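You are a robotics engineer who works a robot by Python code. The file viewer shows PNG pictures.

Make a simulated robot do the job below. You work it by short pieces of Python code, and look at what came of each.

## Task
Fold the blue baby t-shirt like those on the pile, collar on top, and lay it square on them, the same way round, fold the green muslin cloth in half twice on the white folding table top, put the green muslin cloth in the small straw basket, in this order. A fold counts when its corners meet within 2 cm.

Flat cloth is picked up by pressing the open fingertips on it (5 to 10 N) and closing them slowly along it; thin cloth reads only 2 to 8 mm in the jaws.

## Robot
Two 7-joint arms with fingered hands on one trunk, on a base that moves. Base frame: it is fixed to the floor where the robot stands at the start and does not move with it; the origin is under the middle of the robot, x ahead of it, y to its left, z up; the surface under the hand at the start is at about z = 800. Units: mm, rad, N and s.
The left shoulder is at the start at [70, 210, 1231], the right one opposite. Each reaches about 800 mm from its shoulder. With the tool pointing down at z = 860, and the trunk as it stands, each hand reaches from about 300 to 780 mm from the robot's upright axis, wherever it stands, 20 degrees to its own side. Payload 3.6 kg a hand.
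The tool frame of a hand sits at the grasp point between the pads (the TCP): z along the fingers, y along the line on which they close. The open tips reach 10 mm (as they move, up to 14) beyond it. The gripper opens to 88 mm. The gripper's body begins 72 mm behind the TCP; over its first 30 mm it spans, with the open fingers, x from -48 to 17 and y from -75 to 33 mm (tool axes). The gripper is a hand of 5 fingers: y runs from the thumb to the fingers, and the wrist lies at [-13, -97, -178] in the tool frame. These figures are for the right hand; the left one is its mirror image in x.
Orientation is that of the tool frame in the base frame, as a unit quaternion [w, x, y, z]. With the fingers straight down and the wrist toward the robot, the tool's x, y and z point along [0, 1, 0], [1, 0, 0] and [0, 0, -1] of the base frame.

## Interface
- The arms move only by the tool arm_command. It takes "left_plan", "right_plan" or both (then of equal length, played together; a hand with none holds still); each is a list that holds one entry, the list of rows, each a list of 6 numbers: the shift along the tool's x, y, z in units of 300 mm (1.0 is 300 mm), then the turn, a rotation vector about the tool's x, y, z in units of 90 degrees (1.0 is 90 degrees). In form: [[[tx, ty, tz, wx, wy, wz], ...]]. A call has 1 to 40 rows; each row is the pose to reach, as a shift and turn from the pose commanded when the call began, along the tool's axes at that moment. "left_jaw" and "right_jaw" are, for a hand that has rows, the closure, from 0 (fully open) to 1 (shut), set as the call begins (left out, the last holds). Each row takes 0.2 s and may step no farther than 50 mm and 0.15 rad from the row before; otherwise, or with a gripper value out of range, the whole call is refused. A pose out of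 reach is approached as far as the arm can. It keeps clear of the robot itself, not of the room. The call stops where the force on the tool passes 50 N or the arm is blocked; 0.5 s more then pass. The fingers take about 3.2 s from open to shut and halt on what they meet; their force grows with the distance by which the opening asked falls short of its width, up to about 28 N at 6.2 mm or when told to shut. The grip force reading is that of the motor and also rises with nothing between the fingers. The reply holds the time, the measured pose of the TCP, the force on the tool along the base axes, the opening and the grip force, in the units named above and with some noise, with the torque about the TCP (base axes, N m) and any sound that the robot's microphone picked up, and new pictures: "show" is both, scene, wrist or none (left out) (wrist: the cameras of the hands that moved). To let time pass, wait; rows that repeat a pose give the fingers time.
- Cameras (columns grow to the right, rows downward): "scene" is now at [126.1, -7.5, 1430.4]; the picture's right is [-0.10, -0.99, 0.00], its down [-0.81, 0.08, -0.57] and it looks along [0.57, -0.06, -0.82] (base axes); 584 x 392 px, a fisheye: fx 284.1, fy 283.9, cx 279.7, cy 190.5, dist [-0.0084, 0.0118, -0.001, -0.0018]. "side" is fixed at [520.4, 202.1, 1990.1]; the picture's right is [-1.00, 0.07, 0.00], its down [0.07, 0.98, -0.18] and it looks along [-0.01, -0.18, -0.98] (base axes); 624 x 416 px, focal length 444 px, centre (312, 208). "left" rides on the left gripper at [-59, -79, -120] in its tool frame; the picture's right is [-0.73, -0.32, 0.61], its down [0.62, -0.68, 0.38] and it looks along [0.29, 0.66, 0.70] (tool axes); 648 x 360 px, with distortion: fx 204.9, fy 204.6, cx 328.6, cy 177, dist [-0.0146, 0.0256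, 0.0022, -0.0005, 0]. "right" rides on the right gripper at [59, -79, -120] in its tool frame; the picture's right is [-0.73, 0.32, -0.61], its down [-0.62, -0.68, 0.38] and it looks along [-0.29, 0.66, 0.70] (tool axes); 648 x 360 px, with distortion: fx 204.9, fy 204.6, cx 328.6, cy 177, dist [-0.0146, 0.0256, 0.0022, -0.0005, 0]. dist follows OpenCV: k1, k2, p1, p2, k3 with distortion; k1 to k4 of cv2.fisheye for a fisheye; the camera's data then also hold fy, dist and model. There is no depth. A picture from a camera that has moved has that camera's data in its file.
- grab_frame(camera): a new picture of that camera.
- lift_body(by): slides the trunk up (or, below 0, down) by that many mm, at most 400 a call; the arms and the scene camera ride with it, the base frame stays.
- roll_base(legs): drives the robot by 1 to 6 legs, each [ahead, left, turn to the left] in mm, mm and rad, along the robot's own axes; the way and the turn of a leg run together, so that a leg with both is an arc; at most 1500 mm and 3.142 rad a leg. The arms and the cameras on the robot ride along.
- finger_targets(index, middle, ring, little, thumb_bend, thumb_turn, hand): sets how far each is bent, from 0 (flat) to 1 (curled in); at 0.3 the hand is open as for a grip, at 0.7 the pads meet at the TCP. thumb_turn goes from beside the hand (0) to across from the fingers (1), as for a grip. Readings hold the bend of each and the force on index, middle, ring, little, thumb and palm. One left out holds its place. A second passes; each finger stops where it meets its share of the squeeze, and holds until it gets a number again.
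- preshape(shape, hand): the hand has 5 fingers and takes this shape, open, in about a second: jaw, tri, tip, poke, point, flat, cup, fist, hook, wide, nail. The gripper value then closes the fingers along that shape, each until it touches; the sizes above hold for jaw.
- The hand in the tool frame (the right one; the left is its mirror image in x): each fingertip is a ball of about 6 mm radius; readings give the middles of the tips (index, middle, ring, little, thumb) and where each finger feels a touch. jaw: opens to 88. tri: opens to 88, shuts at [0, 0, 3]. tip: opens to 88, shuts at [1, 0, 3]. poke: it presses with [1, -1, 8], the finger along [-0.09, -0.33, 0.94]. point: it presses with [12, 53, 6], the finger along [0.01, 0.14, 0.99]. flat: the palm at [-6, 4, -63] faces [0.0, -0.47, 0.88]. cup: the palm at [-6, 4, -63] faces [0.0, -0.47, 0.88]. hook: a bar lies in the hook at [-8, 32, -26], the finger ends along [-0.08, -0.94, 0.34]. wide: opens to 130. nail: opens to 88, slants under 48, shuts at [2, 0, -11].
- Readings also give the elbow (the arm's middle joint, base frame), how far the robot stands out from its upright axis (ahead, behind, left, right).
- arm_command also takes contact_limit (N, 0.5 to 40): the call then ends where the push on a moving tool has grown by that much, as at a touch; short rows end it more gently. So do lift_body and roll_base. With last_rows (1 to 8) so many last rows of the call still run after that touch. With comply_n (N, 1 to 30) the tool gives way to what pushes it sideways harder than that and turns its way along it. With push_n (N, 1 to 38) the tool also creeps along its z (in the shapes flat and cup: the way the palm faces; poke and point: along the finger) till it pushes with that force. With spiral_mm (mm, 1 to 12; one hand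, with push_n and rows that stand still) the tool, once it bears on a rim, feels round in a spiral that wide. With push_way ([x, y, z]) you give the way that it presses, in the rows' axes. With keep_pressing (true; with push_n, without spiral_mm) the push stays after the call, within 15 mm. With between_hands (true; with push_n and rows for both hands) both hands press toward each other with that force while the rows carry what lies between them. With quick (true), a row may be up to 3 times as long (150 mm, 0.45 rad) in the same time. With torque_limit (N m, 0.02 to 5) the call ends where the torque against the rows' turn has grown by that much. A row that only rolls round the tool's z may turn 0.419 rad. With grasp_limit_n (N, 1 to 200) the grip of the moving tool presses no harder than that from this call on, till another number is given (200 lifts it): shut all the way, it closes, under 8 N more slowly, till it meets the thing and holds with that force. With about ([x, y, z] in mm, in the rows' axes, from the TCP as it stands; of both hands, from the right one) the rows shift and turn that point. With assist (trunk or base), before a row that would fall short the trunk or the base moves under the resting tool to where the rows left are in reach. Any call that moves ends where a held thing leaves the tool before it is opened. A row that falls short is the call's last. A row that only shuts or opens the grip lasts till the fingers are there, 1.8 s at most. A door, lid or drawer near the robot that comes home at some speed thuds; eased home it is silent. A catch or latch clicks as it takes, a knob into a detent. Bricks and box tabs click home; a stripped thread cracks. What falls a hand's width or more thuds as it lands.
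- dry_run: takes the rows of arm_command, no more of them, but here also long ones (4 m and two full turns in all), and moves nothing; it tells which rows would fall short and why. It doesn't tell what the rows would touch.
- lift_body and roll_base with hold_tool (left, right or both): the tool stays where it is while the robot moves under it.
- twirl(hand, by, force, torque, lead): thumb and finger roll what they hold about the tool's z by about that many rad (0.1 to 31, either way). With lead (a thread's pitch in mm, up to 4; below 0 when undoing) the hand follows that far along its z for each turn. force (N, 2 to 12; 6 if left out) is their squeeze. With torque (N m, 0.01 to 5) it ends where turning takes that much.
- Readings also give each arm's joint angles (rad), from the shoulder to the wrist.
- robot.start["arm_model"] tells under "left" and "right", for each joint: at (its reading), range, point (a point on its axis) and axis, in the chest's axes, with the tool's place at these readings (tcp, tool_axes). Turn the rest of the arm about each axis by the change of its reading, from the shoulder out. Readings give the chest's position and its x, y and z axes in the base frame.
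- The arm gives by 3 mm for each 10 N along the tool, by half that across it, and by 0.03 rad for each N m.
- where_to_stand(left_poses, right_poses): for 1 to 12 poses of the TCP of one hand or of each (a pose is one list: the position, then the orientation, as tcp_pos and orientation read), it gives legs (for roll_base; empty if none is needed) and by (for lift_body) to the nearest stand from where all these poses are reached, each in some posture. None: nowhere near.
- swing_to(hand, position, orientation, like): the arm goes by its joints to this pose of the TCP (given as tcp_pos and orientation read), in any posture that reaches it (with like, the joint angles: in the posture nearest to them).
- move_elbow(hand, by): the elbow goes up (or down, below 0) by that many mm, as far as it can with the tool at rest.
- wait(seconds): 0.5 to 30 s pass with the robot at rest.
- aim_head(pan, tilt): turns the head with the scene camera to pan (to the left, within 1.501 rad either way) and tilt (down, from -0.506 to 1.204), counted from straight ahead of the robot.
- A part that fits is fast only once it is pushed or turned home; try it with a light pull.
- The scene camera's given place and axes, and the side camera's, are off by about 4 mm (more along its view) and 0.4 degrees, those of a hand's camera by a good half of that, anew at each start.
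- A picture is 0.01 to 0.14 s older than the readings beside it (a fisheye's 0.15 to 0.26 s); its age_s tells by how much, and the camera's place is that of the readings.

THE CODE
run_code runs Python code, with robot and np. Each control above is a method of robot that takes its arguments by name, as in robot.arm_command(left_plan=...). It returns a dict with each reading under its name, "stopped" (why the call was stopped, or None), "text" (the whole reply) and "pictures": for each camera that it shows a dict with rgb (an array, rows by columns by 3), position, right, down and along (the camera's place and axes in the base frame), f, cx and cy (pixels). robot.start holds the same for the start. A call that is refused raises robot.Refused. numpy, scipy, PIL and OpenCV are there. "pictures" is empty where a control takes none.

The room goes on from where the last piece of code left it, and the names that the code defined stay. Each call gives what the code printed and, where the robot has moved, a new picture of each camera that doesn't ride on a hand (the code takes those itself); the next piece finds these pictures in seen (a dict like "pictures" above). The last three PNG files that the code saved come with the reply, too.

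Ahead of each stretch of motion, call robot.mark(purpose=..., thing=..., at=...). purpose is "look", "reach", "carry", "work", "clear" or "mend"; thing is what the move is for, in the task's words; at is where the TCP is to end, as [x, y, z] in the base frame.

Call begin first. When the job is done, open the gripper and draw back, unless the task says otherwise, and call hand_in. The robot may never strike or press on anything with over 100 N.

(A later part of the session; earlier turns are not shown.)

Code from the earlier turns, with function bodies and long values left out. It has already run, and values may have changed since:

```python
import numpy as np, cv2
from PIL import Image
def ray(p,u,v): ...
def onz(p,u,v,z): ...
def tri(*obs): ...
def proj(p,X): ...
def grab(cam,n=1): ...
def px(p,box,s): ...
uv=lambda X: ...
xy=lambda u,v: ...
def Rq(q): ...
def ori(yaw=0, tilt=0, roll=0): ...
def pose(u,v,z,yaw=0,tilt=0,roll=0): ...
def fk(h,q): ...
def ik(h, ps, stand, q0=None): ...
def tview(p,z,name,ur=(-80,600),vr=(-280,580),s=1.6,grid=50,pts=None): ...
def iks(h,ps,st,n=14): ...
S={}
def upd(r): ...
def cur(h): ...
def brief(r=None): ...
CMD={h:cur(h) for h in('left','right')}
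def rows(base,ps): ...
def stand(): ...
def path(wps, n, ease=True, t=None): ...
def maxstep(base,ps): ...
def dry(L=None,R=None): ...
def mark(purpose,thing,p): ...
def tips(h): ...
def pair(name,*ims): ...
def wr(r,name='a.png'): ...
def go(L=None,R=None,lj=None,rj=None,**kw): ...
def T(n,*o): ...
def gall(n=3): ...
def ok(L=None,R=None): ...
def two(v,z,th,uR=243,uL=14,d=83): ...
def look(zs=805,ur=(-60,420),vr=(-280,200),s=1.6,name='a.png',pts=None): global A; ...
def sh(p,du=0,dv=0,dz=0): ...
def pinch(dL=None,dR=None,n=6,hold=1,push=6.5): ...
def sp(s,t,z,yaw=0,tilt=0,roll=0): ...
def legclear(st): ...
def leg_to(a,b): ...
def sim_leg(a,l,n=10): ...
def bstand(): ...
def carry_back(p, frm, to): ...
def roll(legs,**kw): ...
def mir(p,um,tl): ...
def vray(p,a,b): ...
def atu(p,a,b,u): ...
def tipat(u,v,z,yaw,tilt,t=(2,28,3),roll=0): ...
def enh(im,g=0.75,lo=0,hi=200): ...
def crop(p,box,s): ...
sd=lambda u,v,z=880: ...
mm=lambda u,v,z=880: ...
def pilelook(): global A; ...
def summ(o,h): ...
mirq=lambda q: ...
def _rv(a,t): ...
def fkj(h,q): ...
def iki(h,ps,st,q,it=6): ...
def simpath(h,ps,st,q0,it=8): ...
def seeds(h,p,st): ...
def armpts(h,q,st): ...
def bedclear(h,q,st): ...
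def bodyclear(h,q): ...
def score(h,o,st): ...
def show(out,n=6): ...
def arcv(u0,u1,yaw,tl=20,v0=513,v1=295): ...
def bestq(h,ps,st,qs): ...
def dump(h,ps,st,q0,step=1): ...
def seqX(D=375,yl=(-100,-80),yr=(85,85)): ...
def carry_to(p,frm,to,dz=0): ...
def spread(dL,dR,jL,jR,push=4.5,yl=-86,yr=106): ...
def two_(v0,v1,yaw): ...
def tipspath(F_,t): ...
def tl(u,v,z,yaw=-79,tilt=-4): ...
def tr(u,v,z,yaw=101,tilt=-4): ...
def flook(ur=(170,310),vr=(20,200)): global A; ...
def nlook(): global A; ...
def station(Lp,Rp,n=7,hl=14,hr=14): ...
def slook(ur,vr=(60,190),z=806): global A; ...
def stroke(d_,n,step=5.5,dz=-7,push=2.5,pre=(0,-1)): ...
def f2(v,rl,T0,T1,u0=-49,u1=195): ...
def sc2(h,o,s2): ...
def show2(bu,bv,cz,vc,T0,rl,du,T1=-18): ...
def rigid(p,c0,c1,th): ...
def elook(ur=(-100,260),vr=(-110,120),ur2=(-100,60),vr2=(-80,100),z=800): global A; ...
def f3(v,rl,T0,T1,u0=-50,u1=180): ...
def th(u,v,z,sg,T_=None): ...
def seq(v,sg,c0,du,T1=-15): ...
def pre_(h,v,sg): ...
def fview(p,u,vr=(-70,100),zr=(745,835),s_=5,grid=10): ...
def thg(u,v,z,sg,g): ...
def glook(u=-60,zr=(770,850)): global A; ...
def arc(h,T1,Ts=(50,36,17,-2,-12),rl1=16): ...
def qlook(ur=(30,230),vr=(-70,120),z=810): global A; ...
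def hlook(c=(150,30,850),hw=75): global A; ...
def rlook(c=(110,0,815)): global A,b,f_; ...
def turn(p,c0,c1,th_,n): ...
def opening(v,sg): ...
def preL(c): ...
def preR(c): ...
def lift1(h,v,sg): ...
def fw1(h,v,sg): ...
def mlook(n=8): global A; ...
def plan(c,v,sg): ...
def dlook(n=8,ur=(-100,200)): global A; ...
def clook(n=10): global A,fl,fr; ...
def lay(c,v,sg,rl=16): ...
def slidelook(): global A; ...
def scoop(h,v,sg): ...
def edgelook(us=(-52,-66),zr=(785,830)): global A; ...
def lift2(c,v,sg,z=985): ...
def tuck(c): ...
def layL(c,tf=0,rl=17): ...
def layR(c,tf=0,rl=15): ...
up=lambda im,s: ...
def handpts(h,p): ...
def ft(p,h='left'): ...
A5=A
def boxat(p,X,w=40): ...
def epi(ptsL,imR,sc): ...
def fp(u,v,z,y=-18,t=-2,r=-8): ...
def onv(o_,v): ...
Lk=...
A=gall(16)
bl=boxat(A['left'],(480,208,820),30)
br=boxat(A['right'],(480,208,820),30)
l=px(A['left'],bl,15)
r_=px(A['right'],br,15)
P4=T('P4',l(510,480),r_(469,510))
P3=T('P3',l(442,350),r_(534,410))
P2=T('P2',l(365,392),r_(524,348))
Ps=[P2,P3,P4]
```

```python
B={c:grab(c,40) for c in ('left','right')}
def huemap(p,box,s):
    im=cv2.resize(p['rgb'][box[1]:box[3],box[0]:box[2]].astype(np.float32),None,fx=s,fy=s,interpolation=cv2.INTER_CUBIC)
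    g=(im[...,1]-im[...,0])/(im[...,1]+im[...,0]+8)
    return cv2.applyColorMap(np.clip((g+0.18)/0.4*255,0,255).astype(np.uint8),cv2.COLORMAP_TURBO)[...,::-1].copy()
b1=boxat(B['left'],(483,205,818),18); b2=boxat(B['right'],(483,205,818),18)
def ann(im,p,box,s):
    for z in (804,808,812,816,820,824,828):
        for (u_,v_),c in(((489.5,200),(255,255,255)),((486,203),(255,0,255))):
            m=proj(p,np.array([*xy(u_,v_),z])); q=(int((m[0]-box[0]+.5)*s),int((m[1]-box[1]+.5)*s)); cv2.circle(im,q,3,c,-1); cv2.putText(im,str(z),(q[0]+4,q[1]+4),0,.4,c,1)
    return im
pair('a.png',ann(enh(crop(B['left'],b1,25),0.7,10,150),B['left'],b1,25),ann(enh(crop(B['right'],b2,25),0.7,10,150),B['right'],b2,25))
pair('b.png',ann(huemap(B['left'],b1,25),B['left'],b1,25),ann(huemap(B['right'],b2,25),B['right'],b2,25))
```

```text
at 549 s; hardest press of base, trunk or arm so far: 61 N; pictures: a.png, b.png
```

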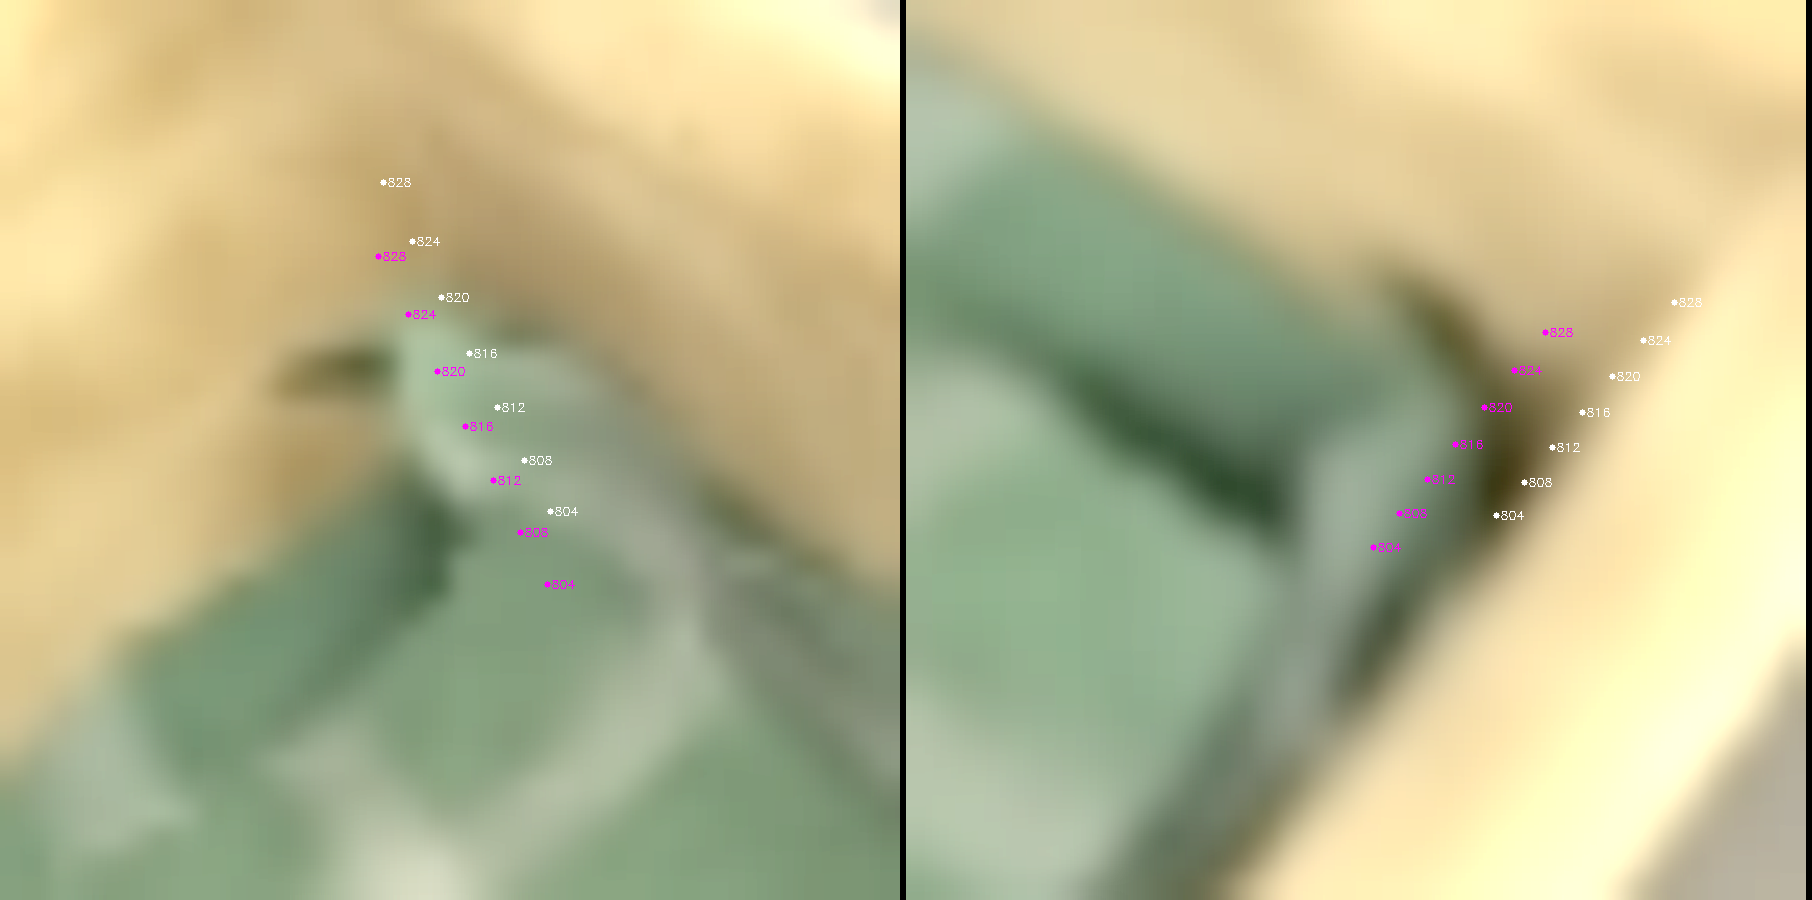

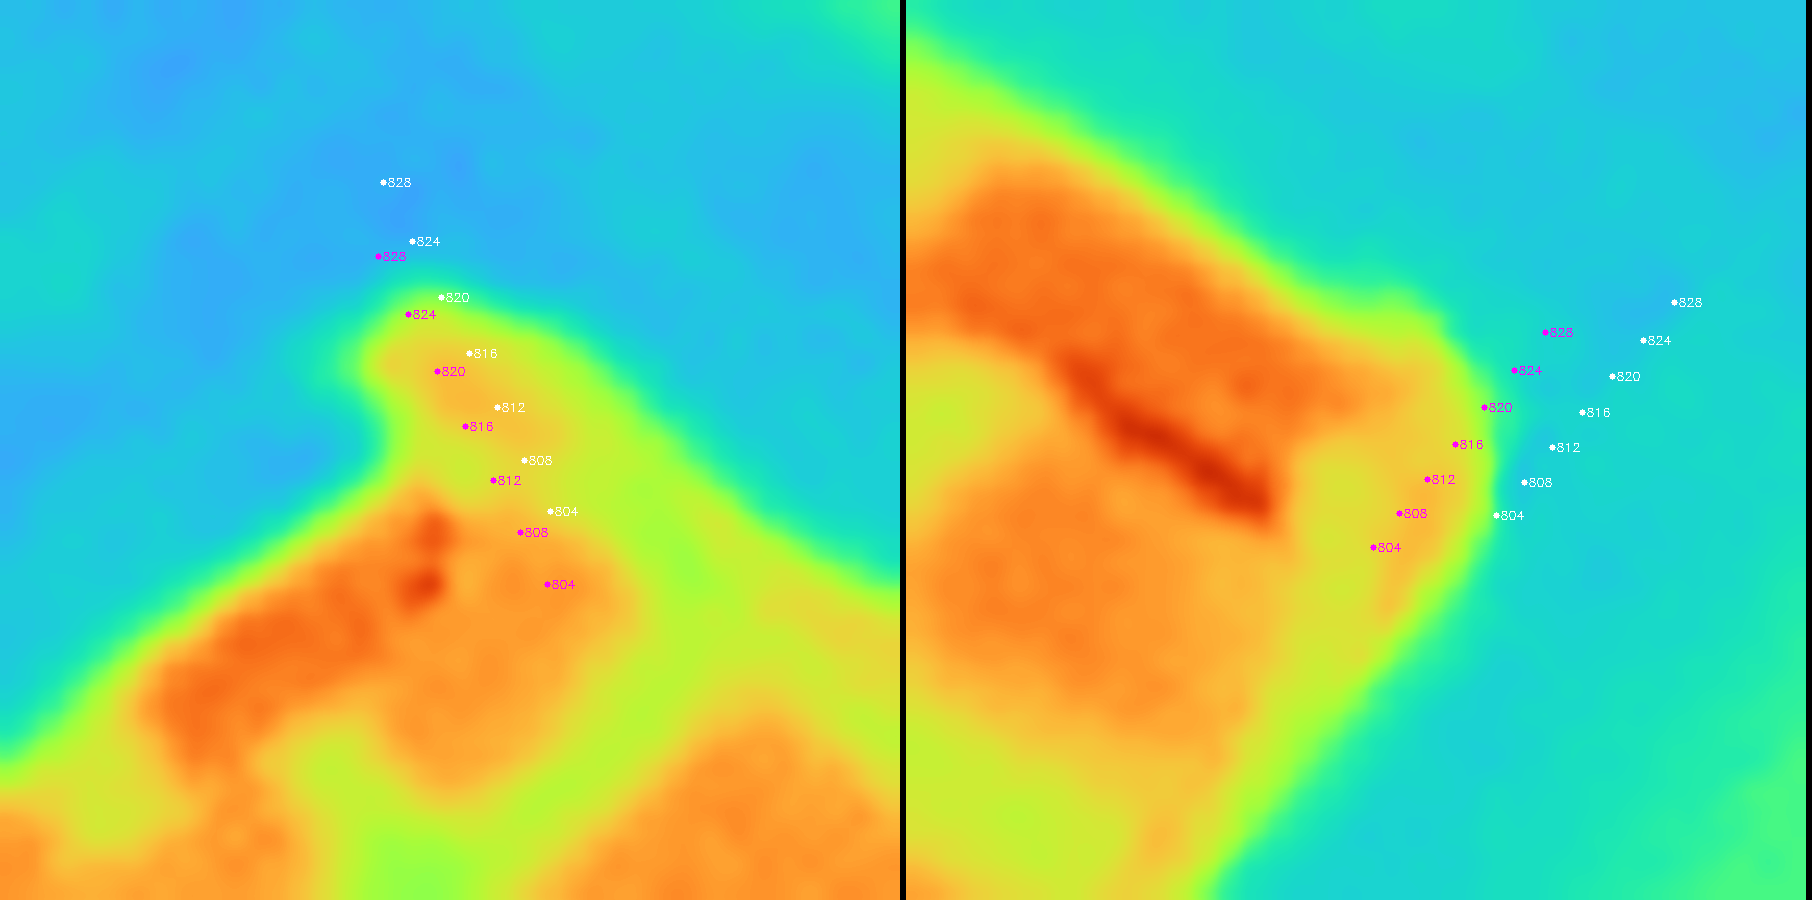

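```python
TI=np.array([-12.1,52.7,-0.4]); print(S['left_fingertips'][0])
Lm=path([CMD['left'],fp(476,218,853,-12,5,-9),fp(478.5,208.6,838,-12,5,-8),fp(478.5,208.4,816.5,-12,5,-8)],9,t=[0,3.2,5,9])
for p in Lm: print(ft(p)[0])
mark('mend','green muslin cloth',Lm[-1])
if ok(Lm): r=go(Lm)
print(tips('left')[0],S['left_force'])
A=gall(10)
bl=boxat(A['left'],(478,208,820),32); br=boxat(A['right'],(478,208,820),32)
pair('a.png',enh(crop(A['left'],bl,14),0.7,10,140),enh(crop(A['right'],br,14),0.7,8,140))
```

```text
[-11.7, 51.7, 0.5]
[465.  242.5 865. ]
[469.6 232.6 861.3]
[473.8 222.7 855.4]
[476.4 213.8 846.8]
[477.7 209.  836. ]
[477.7 208.9 828.2]
[477.7 208.9 822.1]
[477.7 208.9 817.9]
[477.7 208.9 815.5]
['hardest press of base, trunk or arm so far: 61 N', 'stops so far: 1']
stopped: None clock 550.7
left [429.9 231.3] 809.8 yaw -13 w 80.6 gf 0.1 F [0.0, -0.2, -0.3] ff [0.0, 0.0, 0.1, 0.0, 0.0, 0.0] q [1.01, 0.16, -1.34, 0.89, 0.86, -0.6, 0.49] elb [ 71.9 411. ] 1061.0
right [490.  150.2] 908.1 yaw 0 w 27.4 gf 0.1 F [1.1, -0.4, 0.1] ff [0.0, 0.0, 0.0, 0.0, 0.0, 0.0] q [0.86, 0.15, -0.68, 1.14, 0.13, -1.2, 0.79] elb [144.4 -53.4] 1037.0
[477.8 209.2 815.5] [0.0, -0.2, -0.3]
at 551 s; hardest press of base, trunk or arm so far: 61 N; pictures: scene, side, a.png
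```

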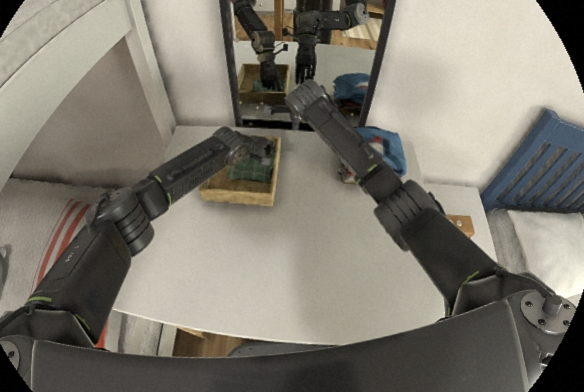

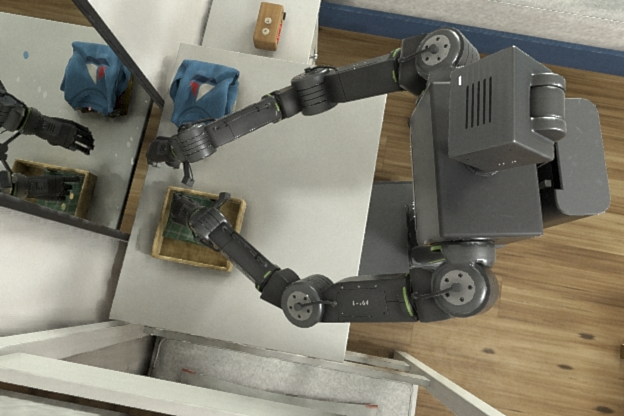

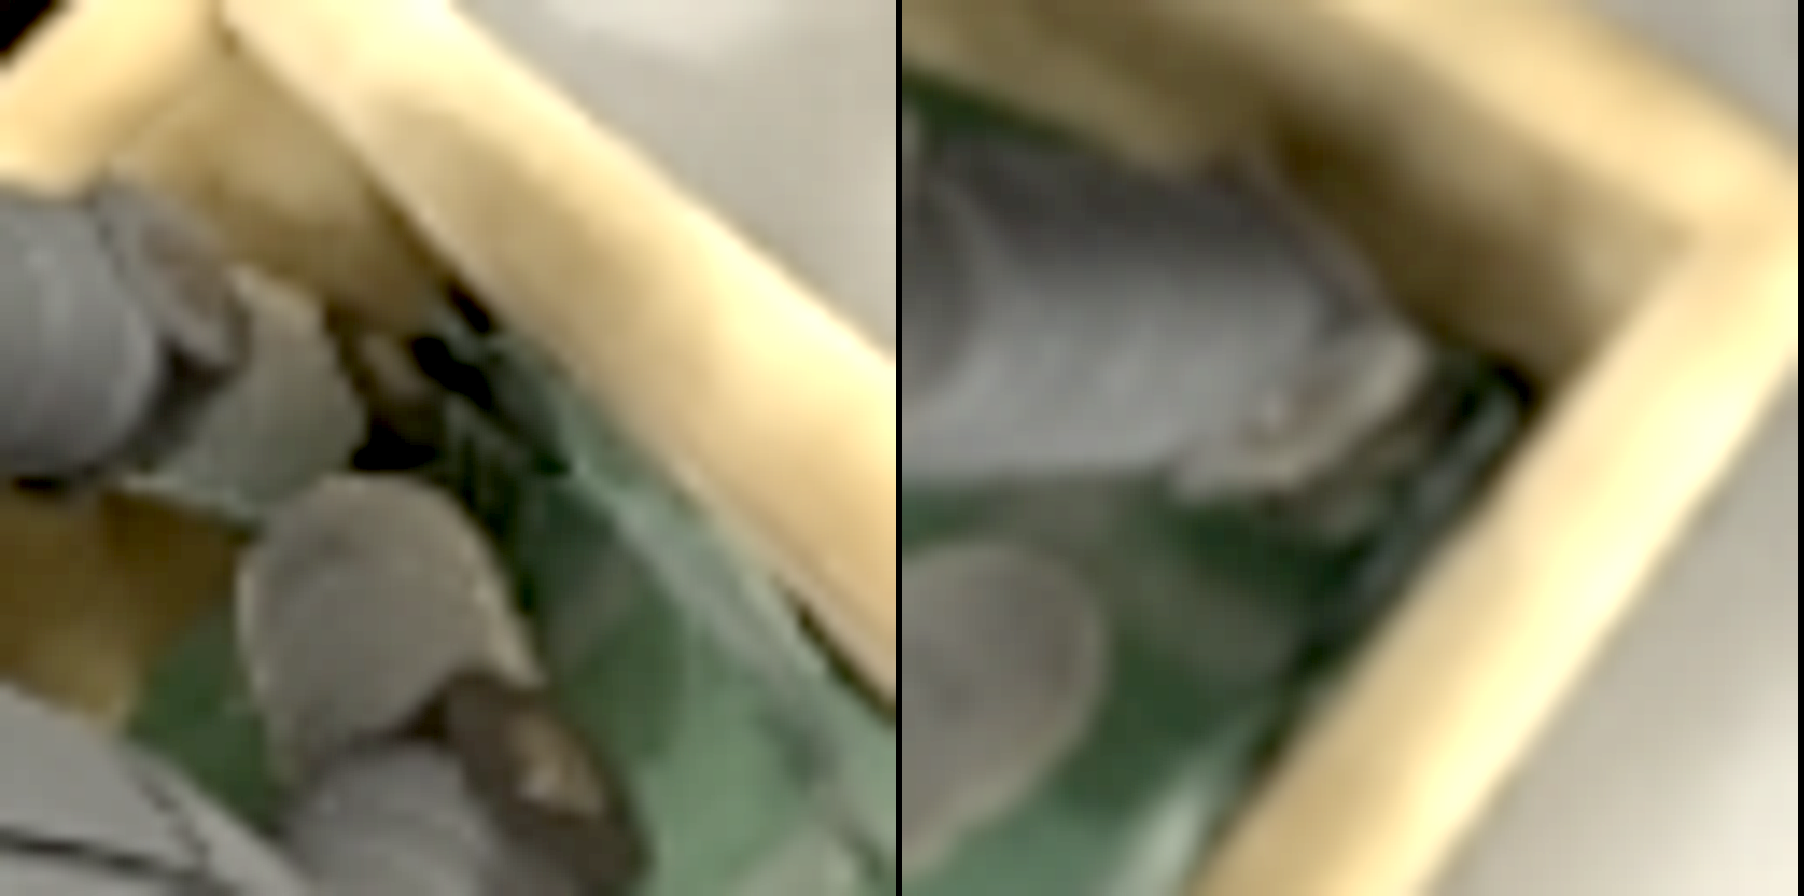

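```python
Ln=path([CMD['left'],fp(477,213,821,-12,5,-8),fp(474,222,836,-12,5,-9),fp(462,250,868,-12,4,-13)],7,t=[0,1.5,3,7])
mark('clear','green muslin cloth',Ln[-1])
if ok(Ln): r=go(Ln)
A7=B
A=gall(20)
bl=boxat(A['left'],(480,207,820),24); br=boxat(A['right'],(480,207,820),24)
pair('a.png',enh(crop(A['left'],bl,19),0.8,10,150),enh(crop(A['right'],br,19),0.8,8,150))
pair('b.png',enh(crop(A7['left'],bl,19),0.8,10,150),enh(crop(A7['right'],br,19),0.8,8,150))
```

```text
['hardest press of base, trunk or arm so far: 61 N', 'stops so far: 1']
stopped: None clock 552.6
left [412.8 271.5] 861.3 yaw -13 w 80.6 gf 0.0 F [0.2, -0.4, -0.7] ff [0.0, 0.0, 0.0, 0.0, 0.0, 0.1] q [1.05, 0.37, -1.3, 1.15, 1.01, -0.7, 0.46] elb [ 56.3 473. ] 1078.0
right [489.9 150.5] 908.2 yaw 0 w 27.4 gf 0.0 F [1.0, -0.4, 0.2] ff [0.0, 0.1, 0.1, 0.0, 0.0, 0.0] q [0.86, 0.15, -0.68, 1.14, 0.13, -1.2, 0.79] elb [144.4 -53.4] 1037.0
at 553 s; hardest press of base, trunk or arm so far: 61 N; pictures: scene, side, a.png, b.png
```

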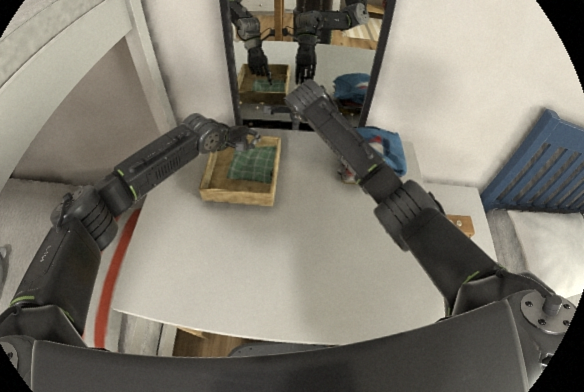

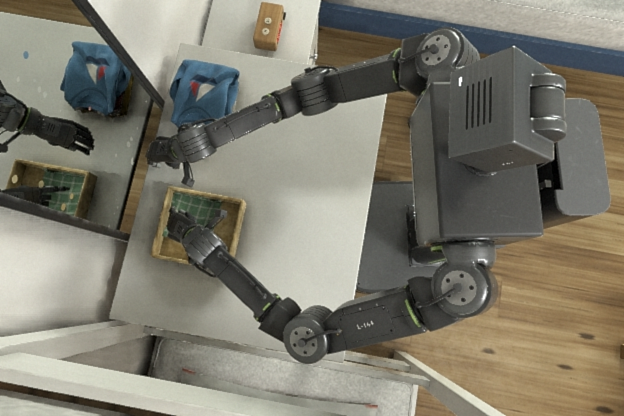

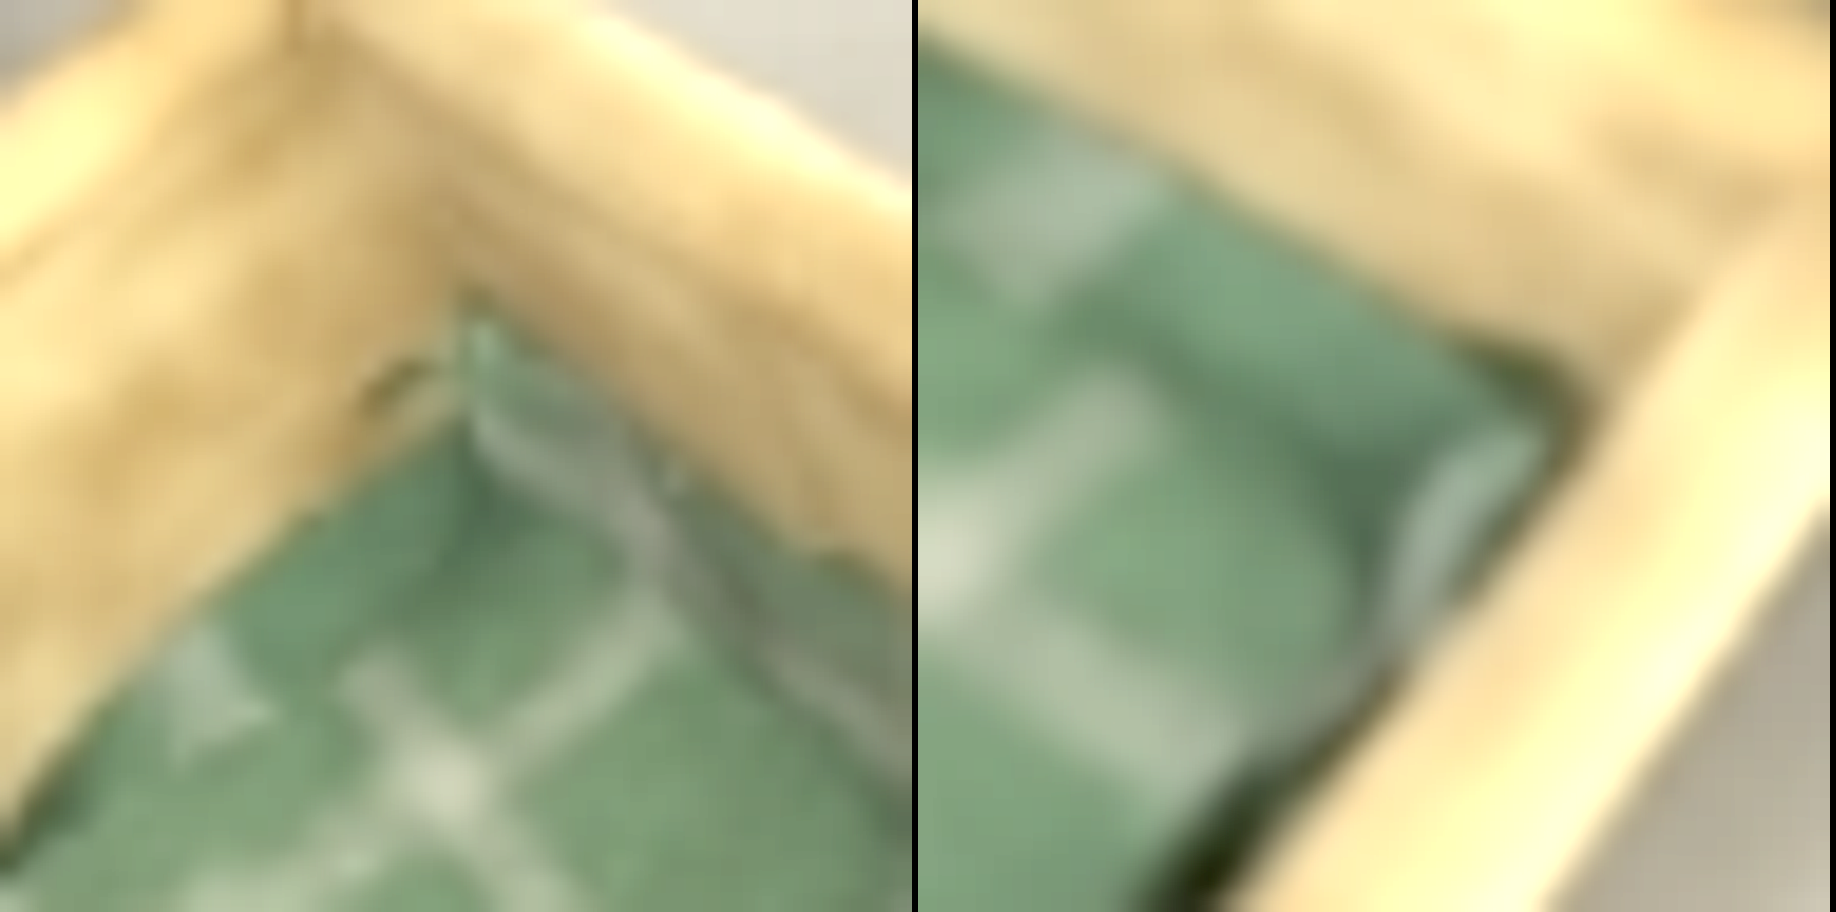

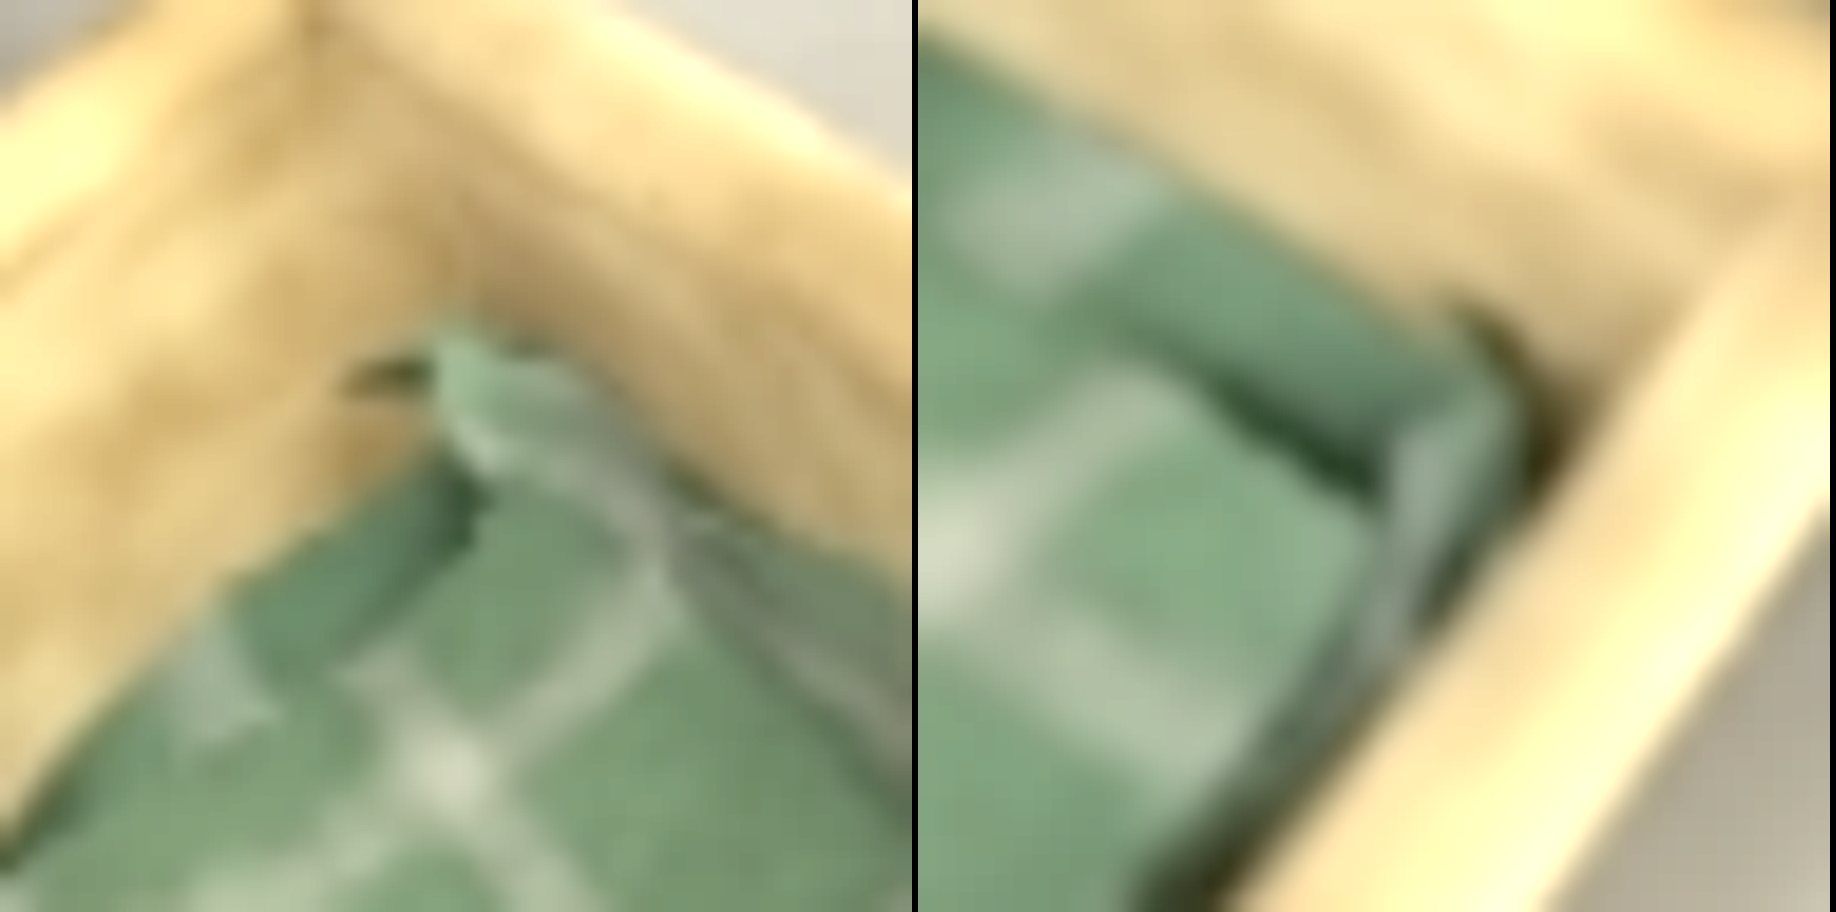

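```python
l=px(A['left'],bl,19); r_=px(A['right'],br,19)
P3=T('P3',l(485,322),r_(617,432))
P2=T('P2',l(365,405),r_(537,335))
T('P2 flap top',l(470,290),r_(660,400))
P4=T('P4',l(570,520),r_(450,540))
T('l4 stripe end',l(660,610),r_(310,770))
T('c41',l(438,778),r_(20,560))
T('l2 s1 edge',l(190,620),r_(205,150))
Ps=[P2,P3,P4]; print(np.array([[np.linalg.norm(a-b) for a in Ps] for b in Ps]))
for z1 in (806,809,812,815,818):
    X=np.array([*xy(486.5,201.5),z1]); print(z1,[round(float(np.linalg.norm(X-p)),1) for p in Ps])
b1=boxat(A['left'],(483,205,818),18); b2=boxat(A['right'],(483,205,818),18)
pair('a.png',ann(enh(crop(A['left'],b1,25),0.7,10,150),A['left'],b1,25),ann(enh(crop(A['right'],b2,25),0.7,10,150),A['right'],b2,25))
pair('b.png',enh(crop(A['left'],bl,19),0.8,10,150),epi([(365,405),(485,322),(470,290),(570,520),(430,355)],enh(crop(A['right'],br,19),0.8,8,150),19))
```

```text
P3 [482.1 201.6] 826.3 [0.5, 0.5]
P2 [486.1 208.2] 822.8 [0.5, 0.5]
P2 flap top [484.  200.9] 827.3 [0.5, 0.5]
P4 [479.1 204. ] 812.1 [1.1, 1.1]
l4 stripe end [468.  203.9] 812.0 [0.5, 0.5]
c41 [470. 220.] 811.0 [0.5, 0.5]
l2 s1 edge [486.8 225. ] 818.3 [0.4, 0.4]
[[ 0.   8.5 13.4]
 [ 8.5  0.  14.7]
 [13.4 14.7  0. ]]
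806 [18.1, 20.8, 9.9]
809 [15.3, 17.9, 8.4]
812 [12.7, 15.0, 7.8]
815 [10.3, 12.1, 8.3]
818 [8.2, 9.4, 9.8]
at 553 s; hardest press of base, trunk or arm so far: 61 N; pictures: a.png, b.png
```

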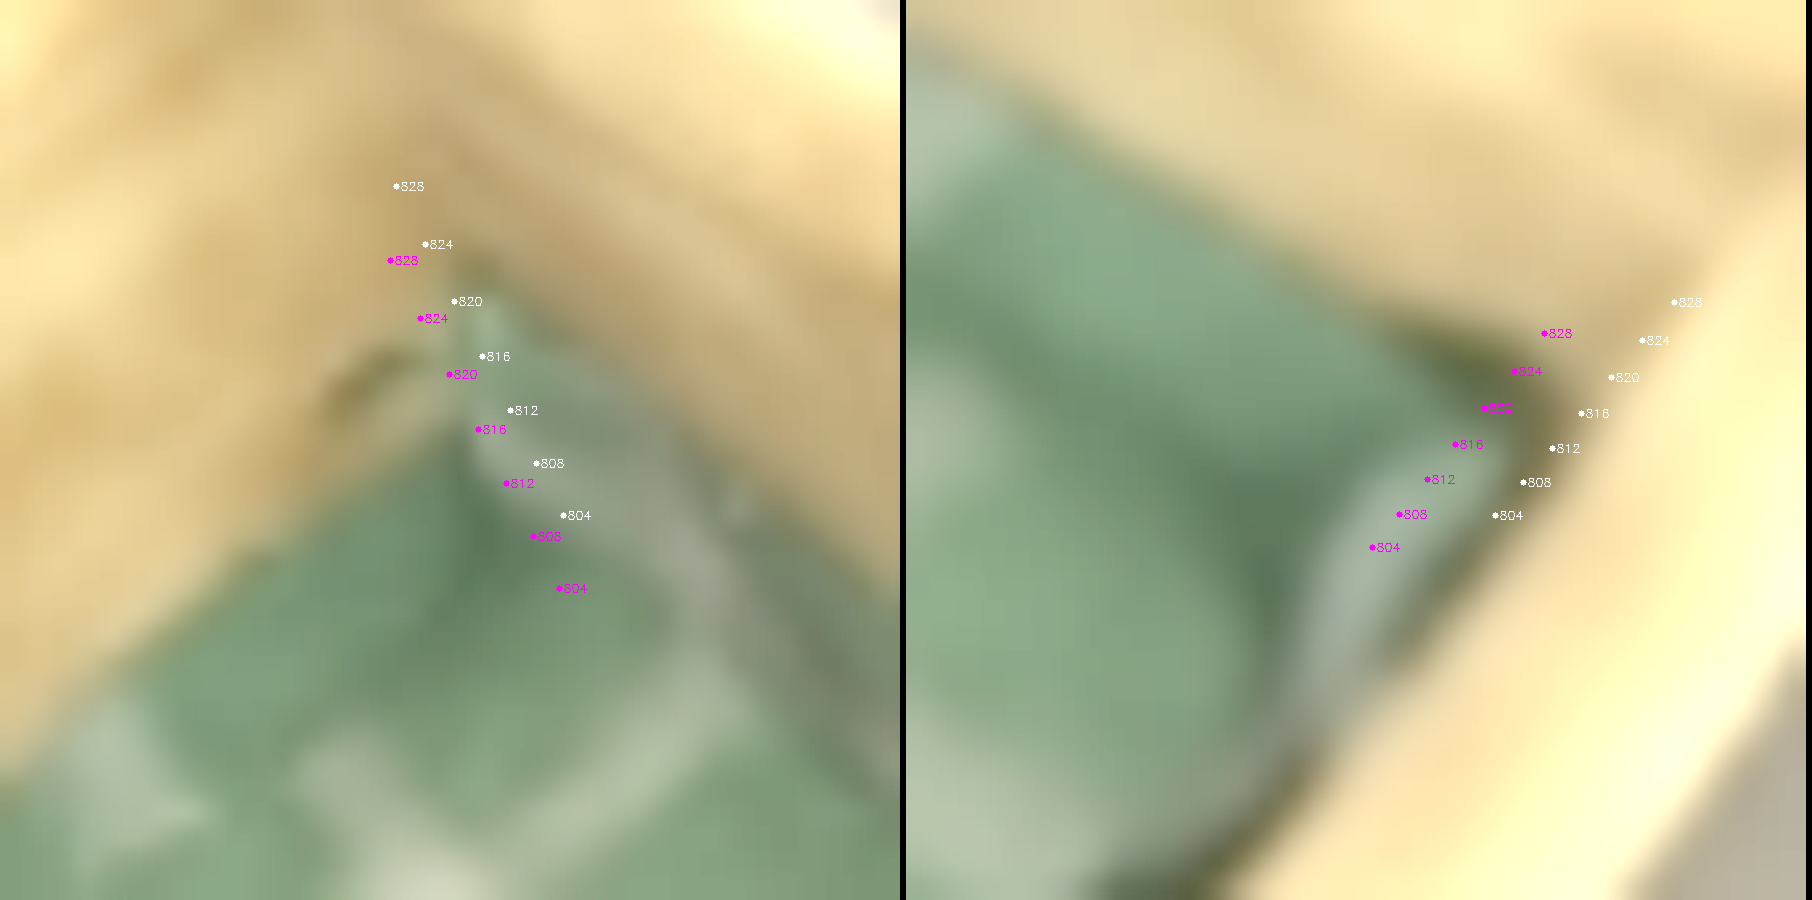

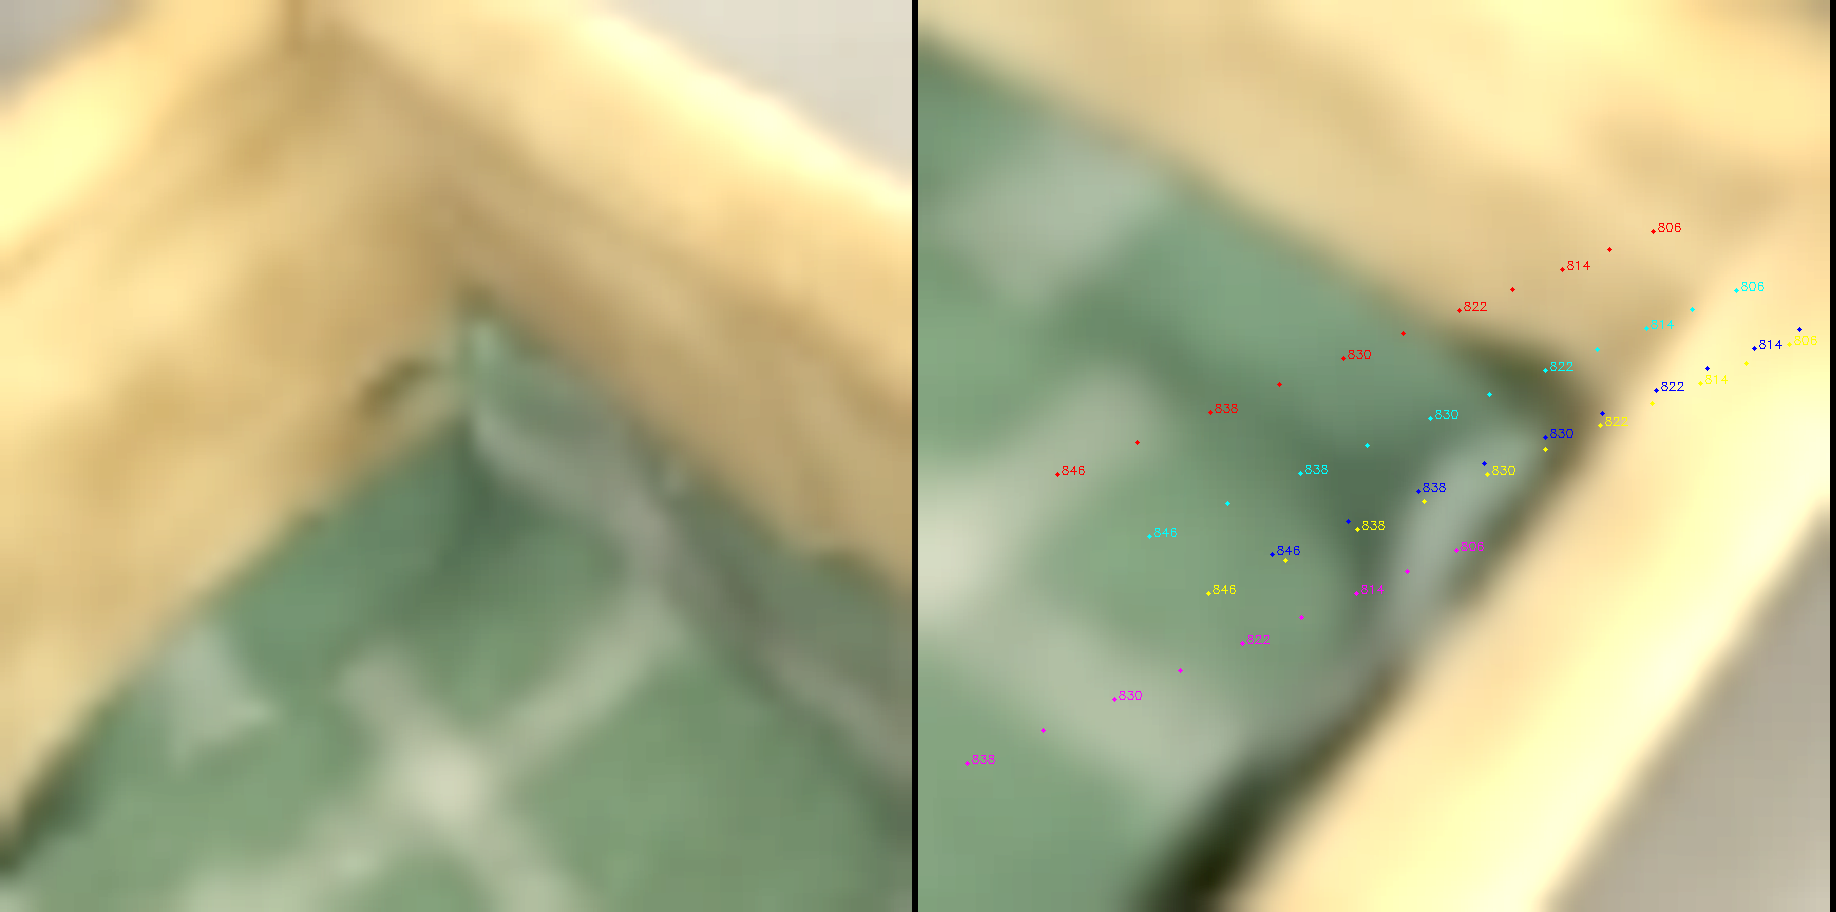

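```python
qL=S['left_joint angles']; st=(*bstand(),S['chest position'][2])
Lo=path([CMD['left'],pose(392,278,900,-8,8,-12),pose(350,280,935,-4,14,-10)],7,t=[0,1,2])
o=simpath('left',Lo,st,qL); print(summ(o,'left'),np.round(score('left',o,st),2))
mark('clear','green muslin cloth',Lo[-1])
if score('left',o,st)[1]>35 and ok(Lo): r=go(Lo)
A=gall(16)
bl=boxat(A['left'],(480,322,820),28); br=boxat(A['right'],(480,322,820),28)
pair('a.png',enh(crop(A['left'],bl,16),0.8,10,150),enh(crop(A['right'],br,16),0.8,8,150))
pair('b.png',up(enh(A['left']['rgb'],0.9,10,200),1.45),up(enh(A['right']['rgb'],0.9,10,200),1.45))
```

```text
err 0 marg 0.51(j6) elb v 471..532 z 1077..1083 u 3..52 [  0.2  37.4 175.1]
['hardest press of base, trunk or arm so far: 61 N', 'stops so far: 1']
stopped: None clock 554.5
left [349.7 280.2] 934.7 yaw -7 w 80.6 gf 0.0 F [0.1, -0.4, -0.8] ff [0.0, 0.0, 0.1, 0.0, 0.0, 0.0] q [0.96, 0.62, -1.22, 1.78, 0.49, -0.93, 1.02] elb [  5.3 536.5] 1075.0
right [489.9 150.6] 908.2 yaw 0 w 27.4 gf 0.0 F [1.1, -0.4, 0.2] ff [0.0, 0.0, 0.0, 0.0, 0.1, 0.0] q [0.86, 0.15, -0.68, 1.14, 0.13, -1.2, 0.79] elb [144.4 -53.4] 1036.0
at 554 s; hardest press of base, trunk or arm so far: 61 N; pictures: scene, side, a.png, b.png
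```

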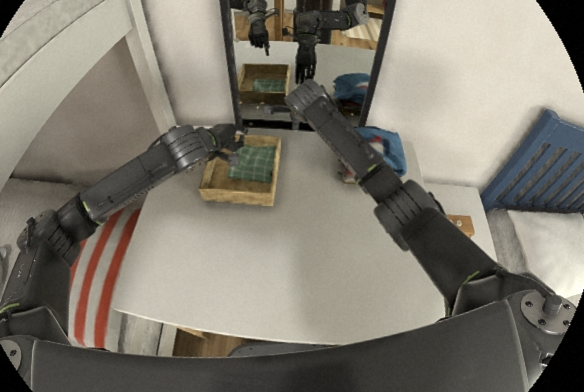

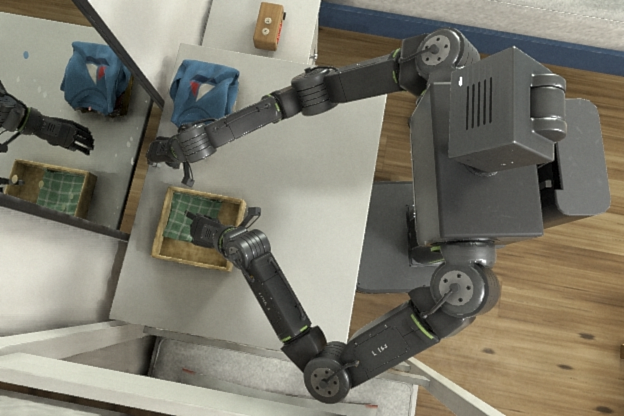

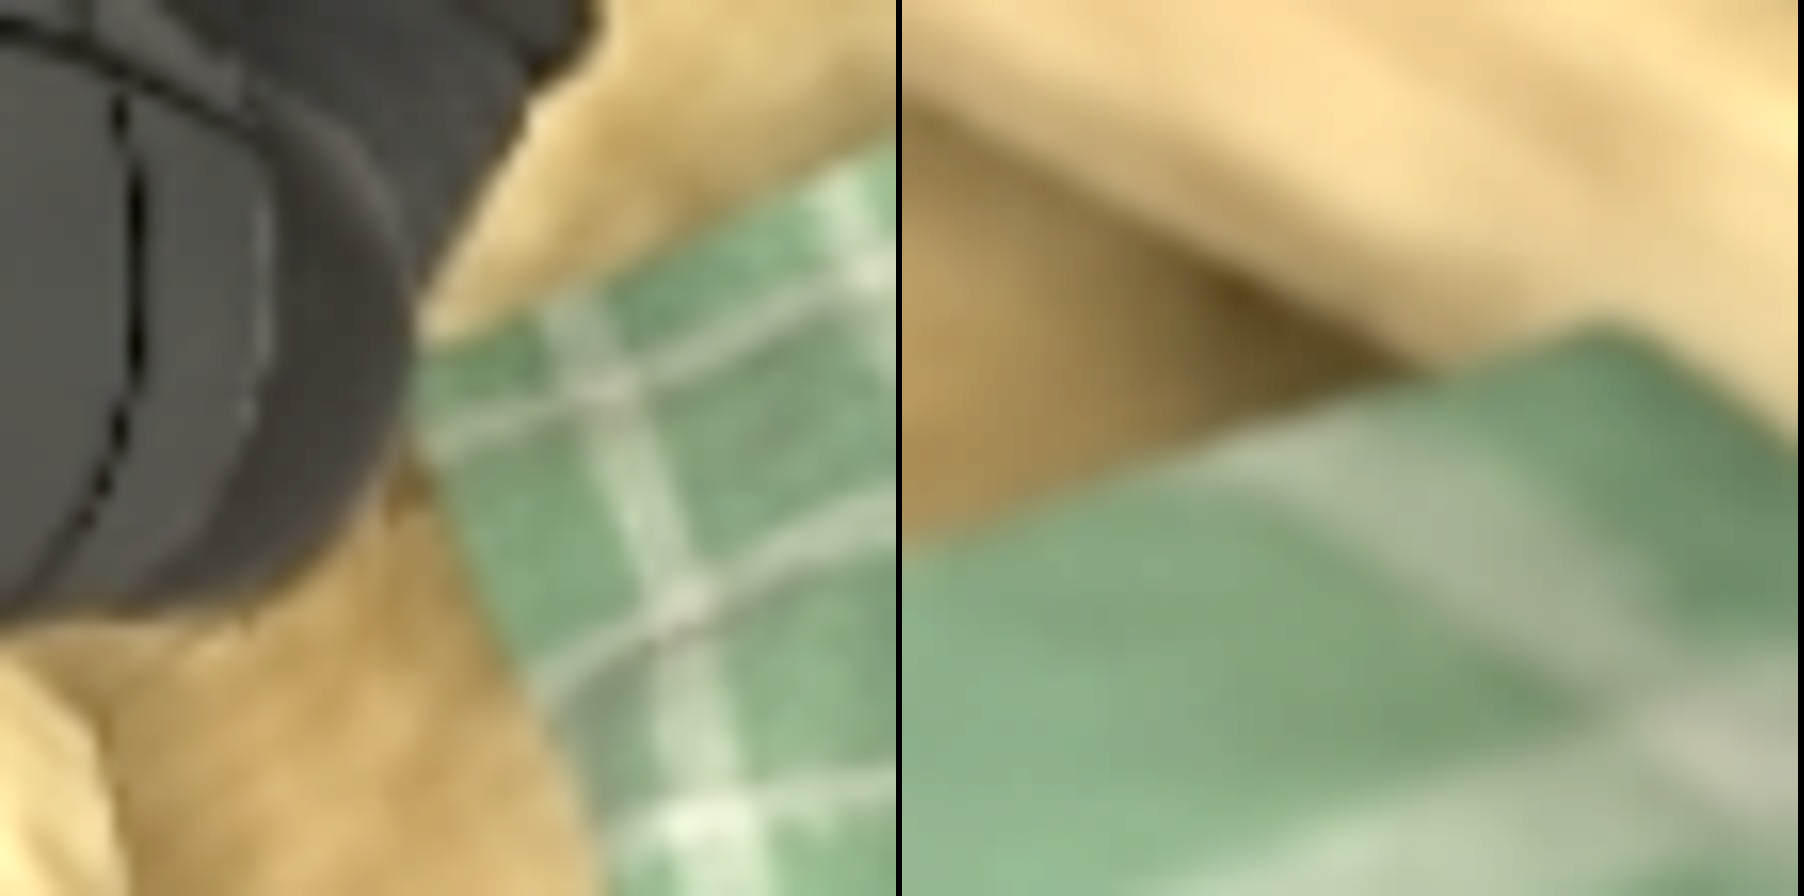

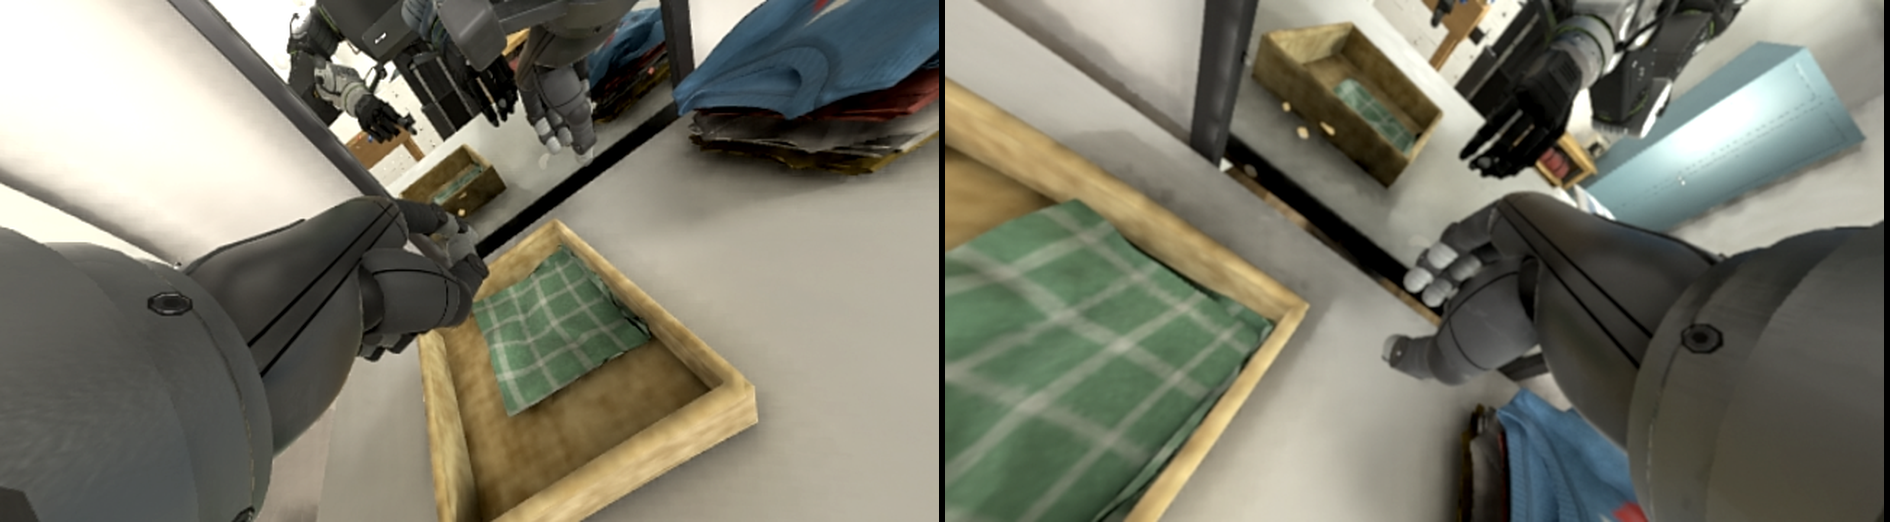

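```python
l=px(A['left'],bl,16); r_=px(A['right'],br,16)
T('upper loop corner',l(405,358),r_(703,322))
T('stripe at left edge',l(432,445),r_(345,450))
T('c44',l(600,385),r_(790,735))
Image.fromarray(up(enh(A['right']['rgb'][110:300,0:240],0.8,10,160),7)).save('a.png')
pair('b.png',enh(crop(A['side'],(155,205,205,255),18),0.7,10,170),enh(crop(A['side'],(25,180,90,230),14),0.7,10,170))
pair('c.png',*[enh(tview(x['right'],812,None,(430,510),(240,345),8,grid=10),0.7,10,150) for x in (A5,A)])
```

```text
upper loop corner [488.  319.9] 826.7 [0.5, 0.5]
stripe at left edge [475.9 320.8] 826.0 [0.5, 0.5]
c44 [475.9 304.7] 820.1 [0.0, 0.0]
at 554 s; hardest press of base, trunk or arm so far: 61 N; pictures: a.png, b.png, c.png
```

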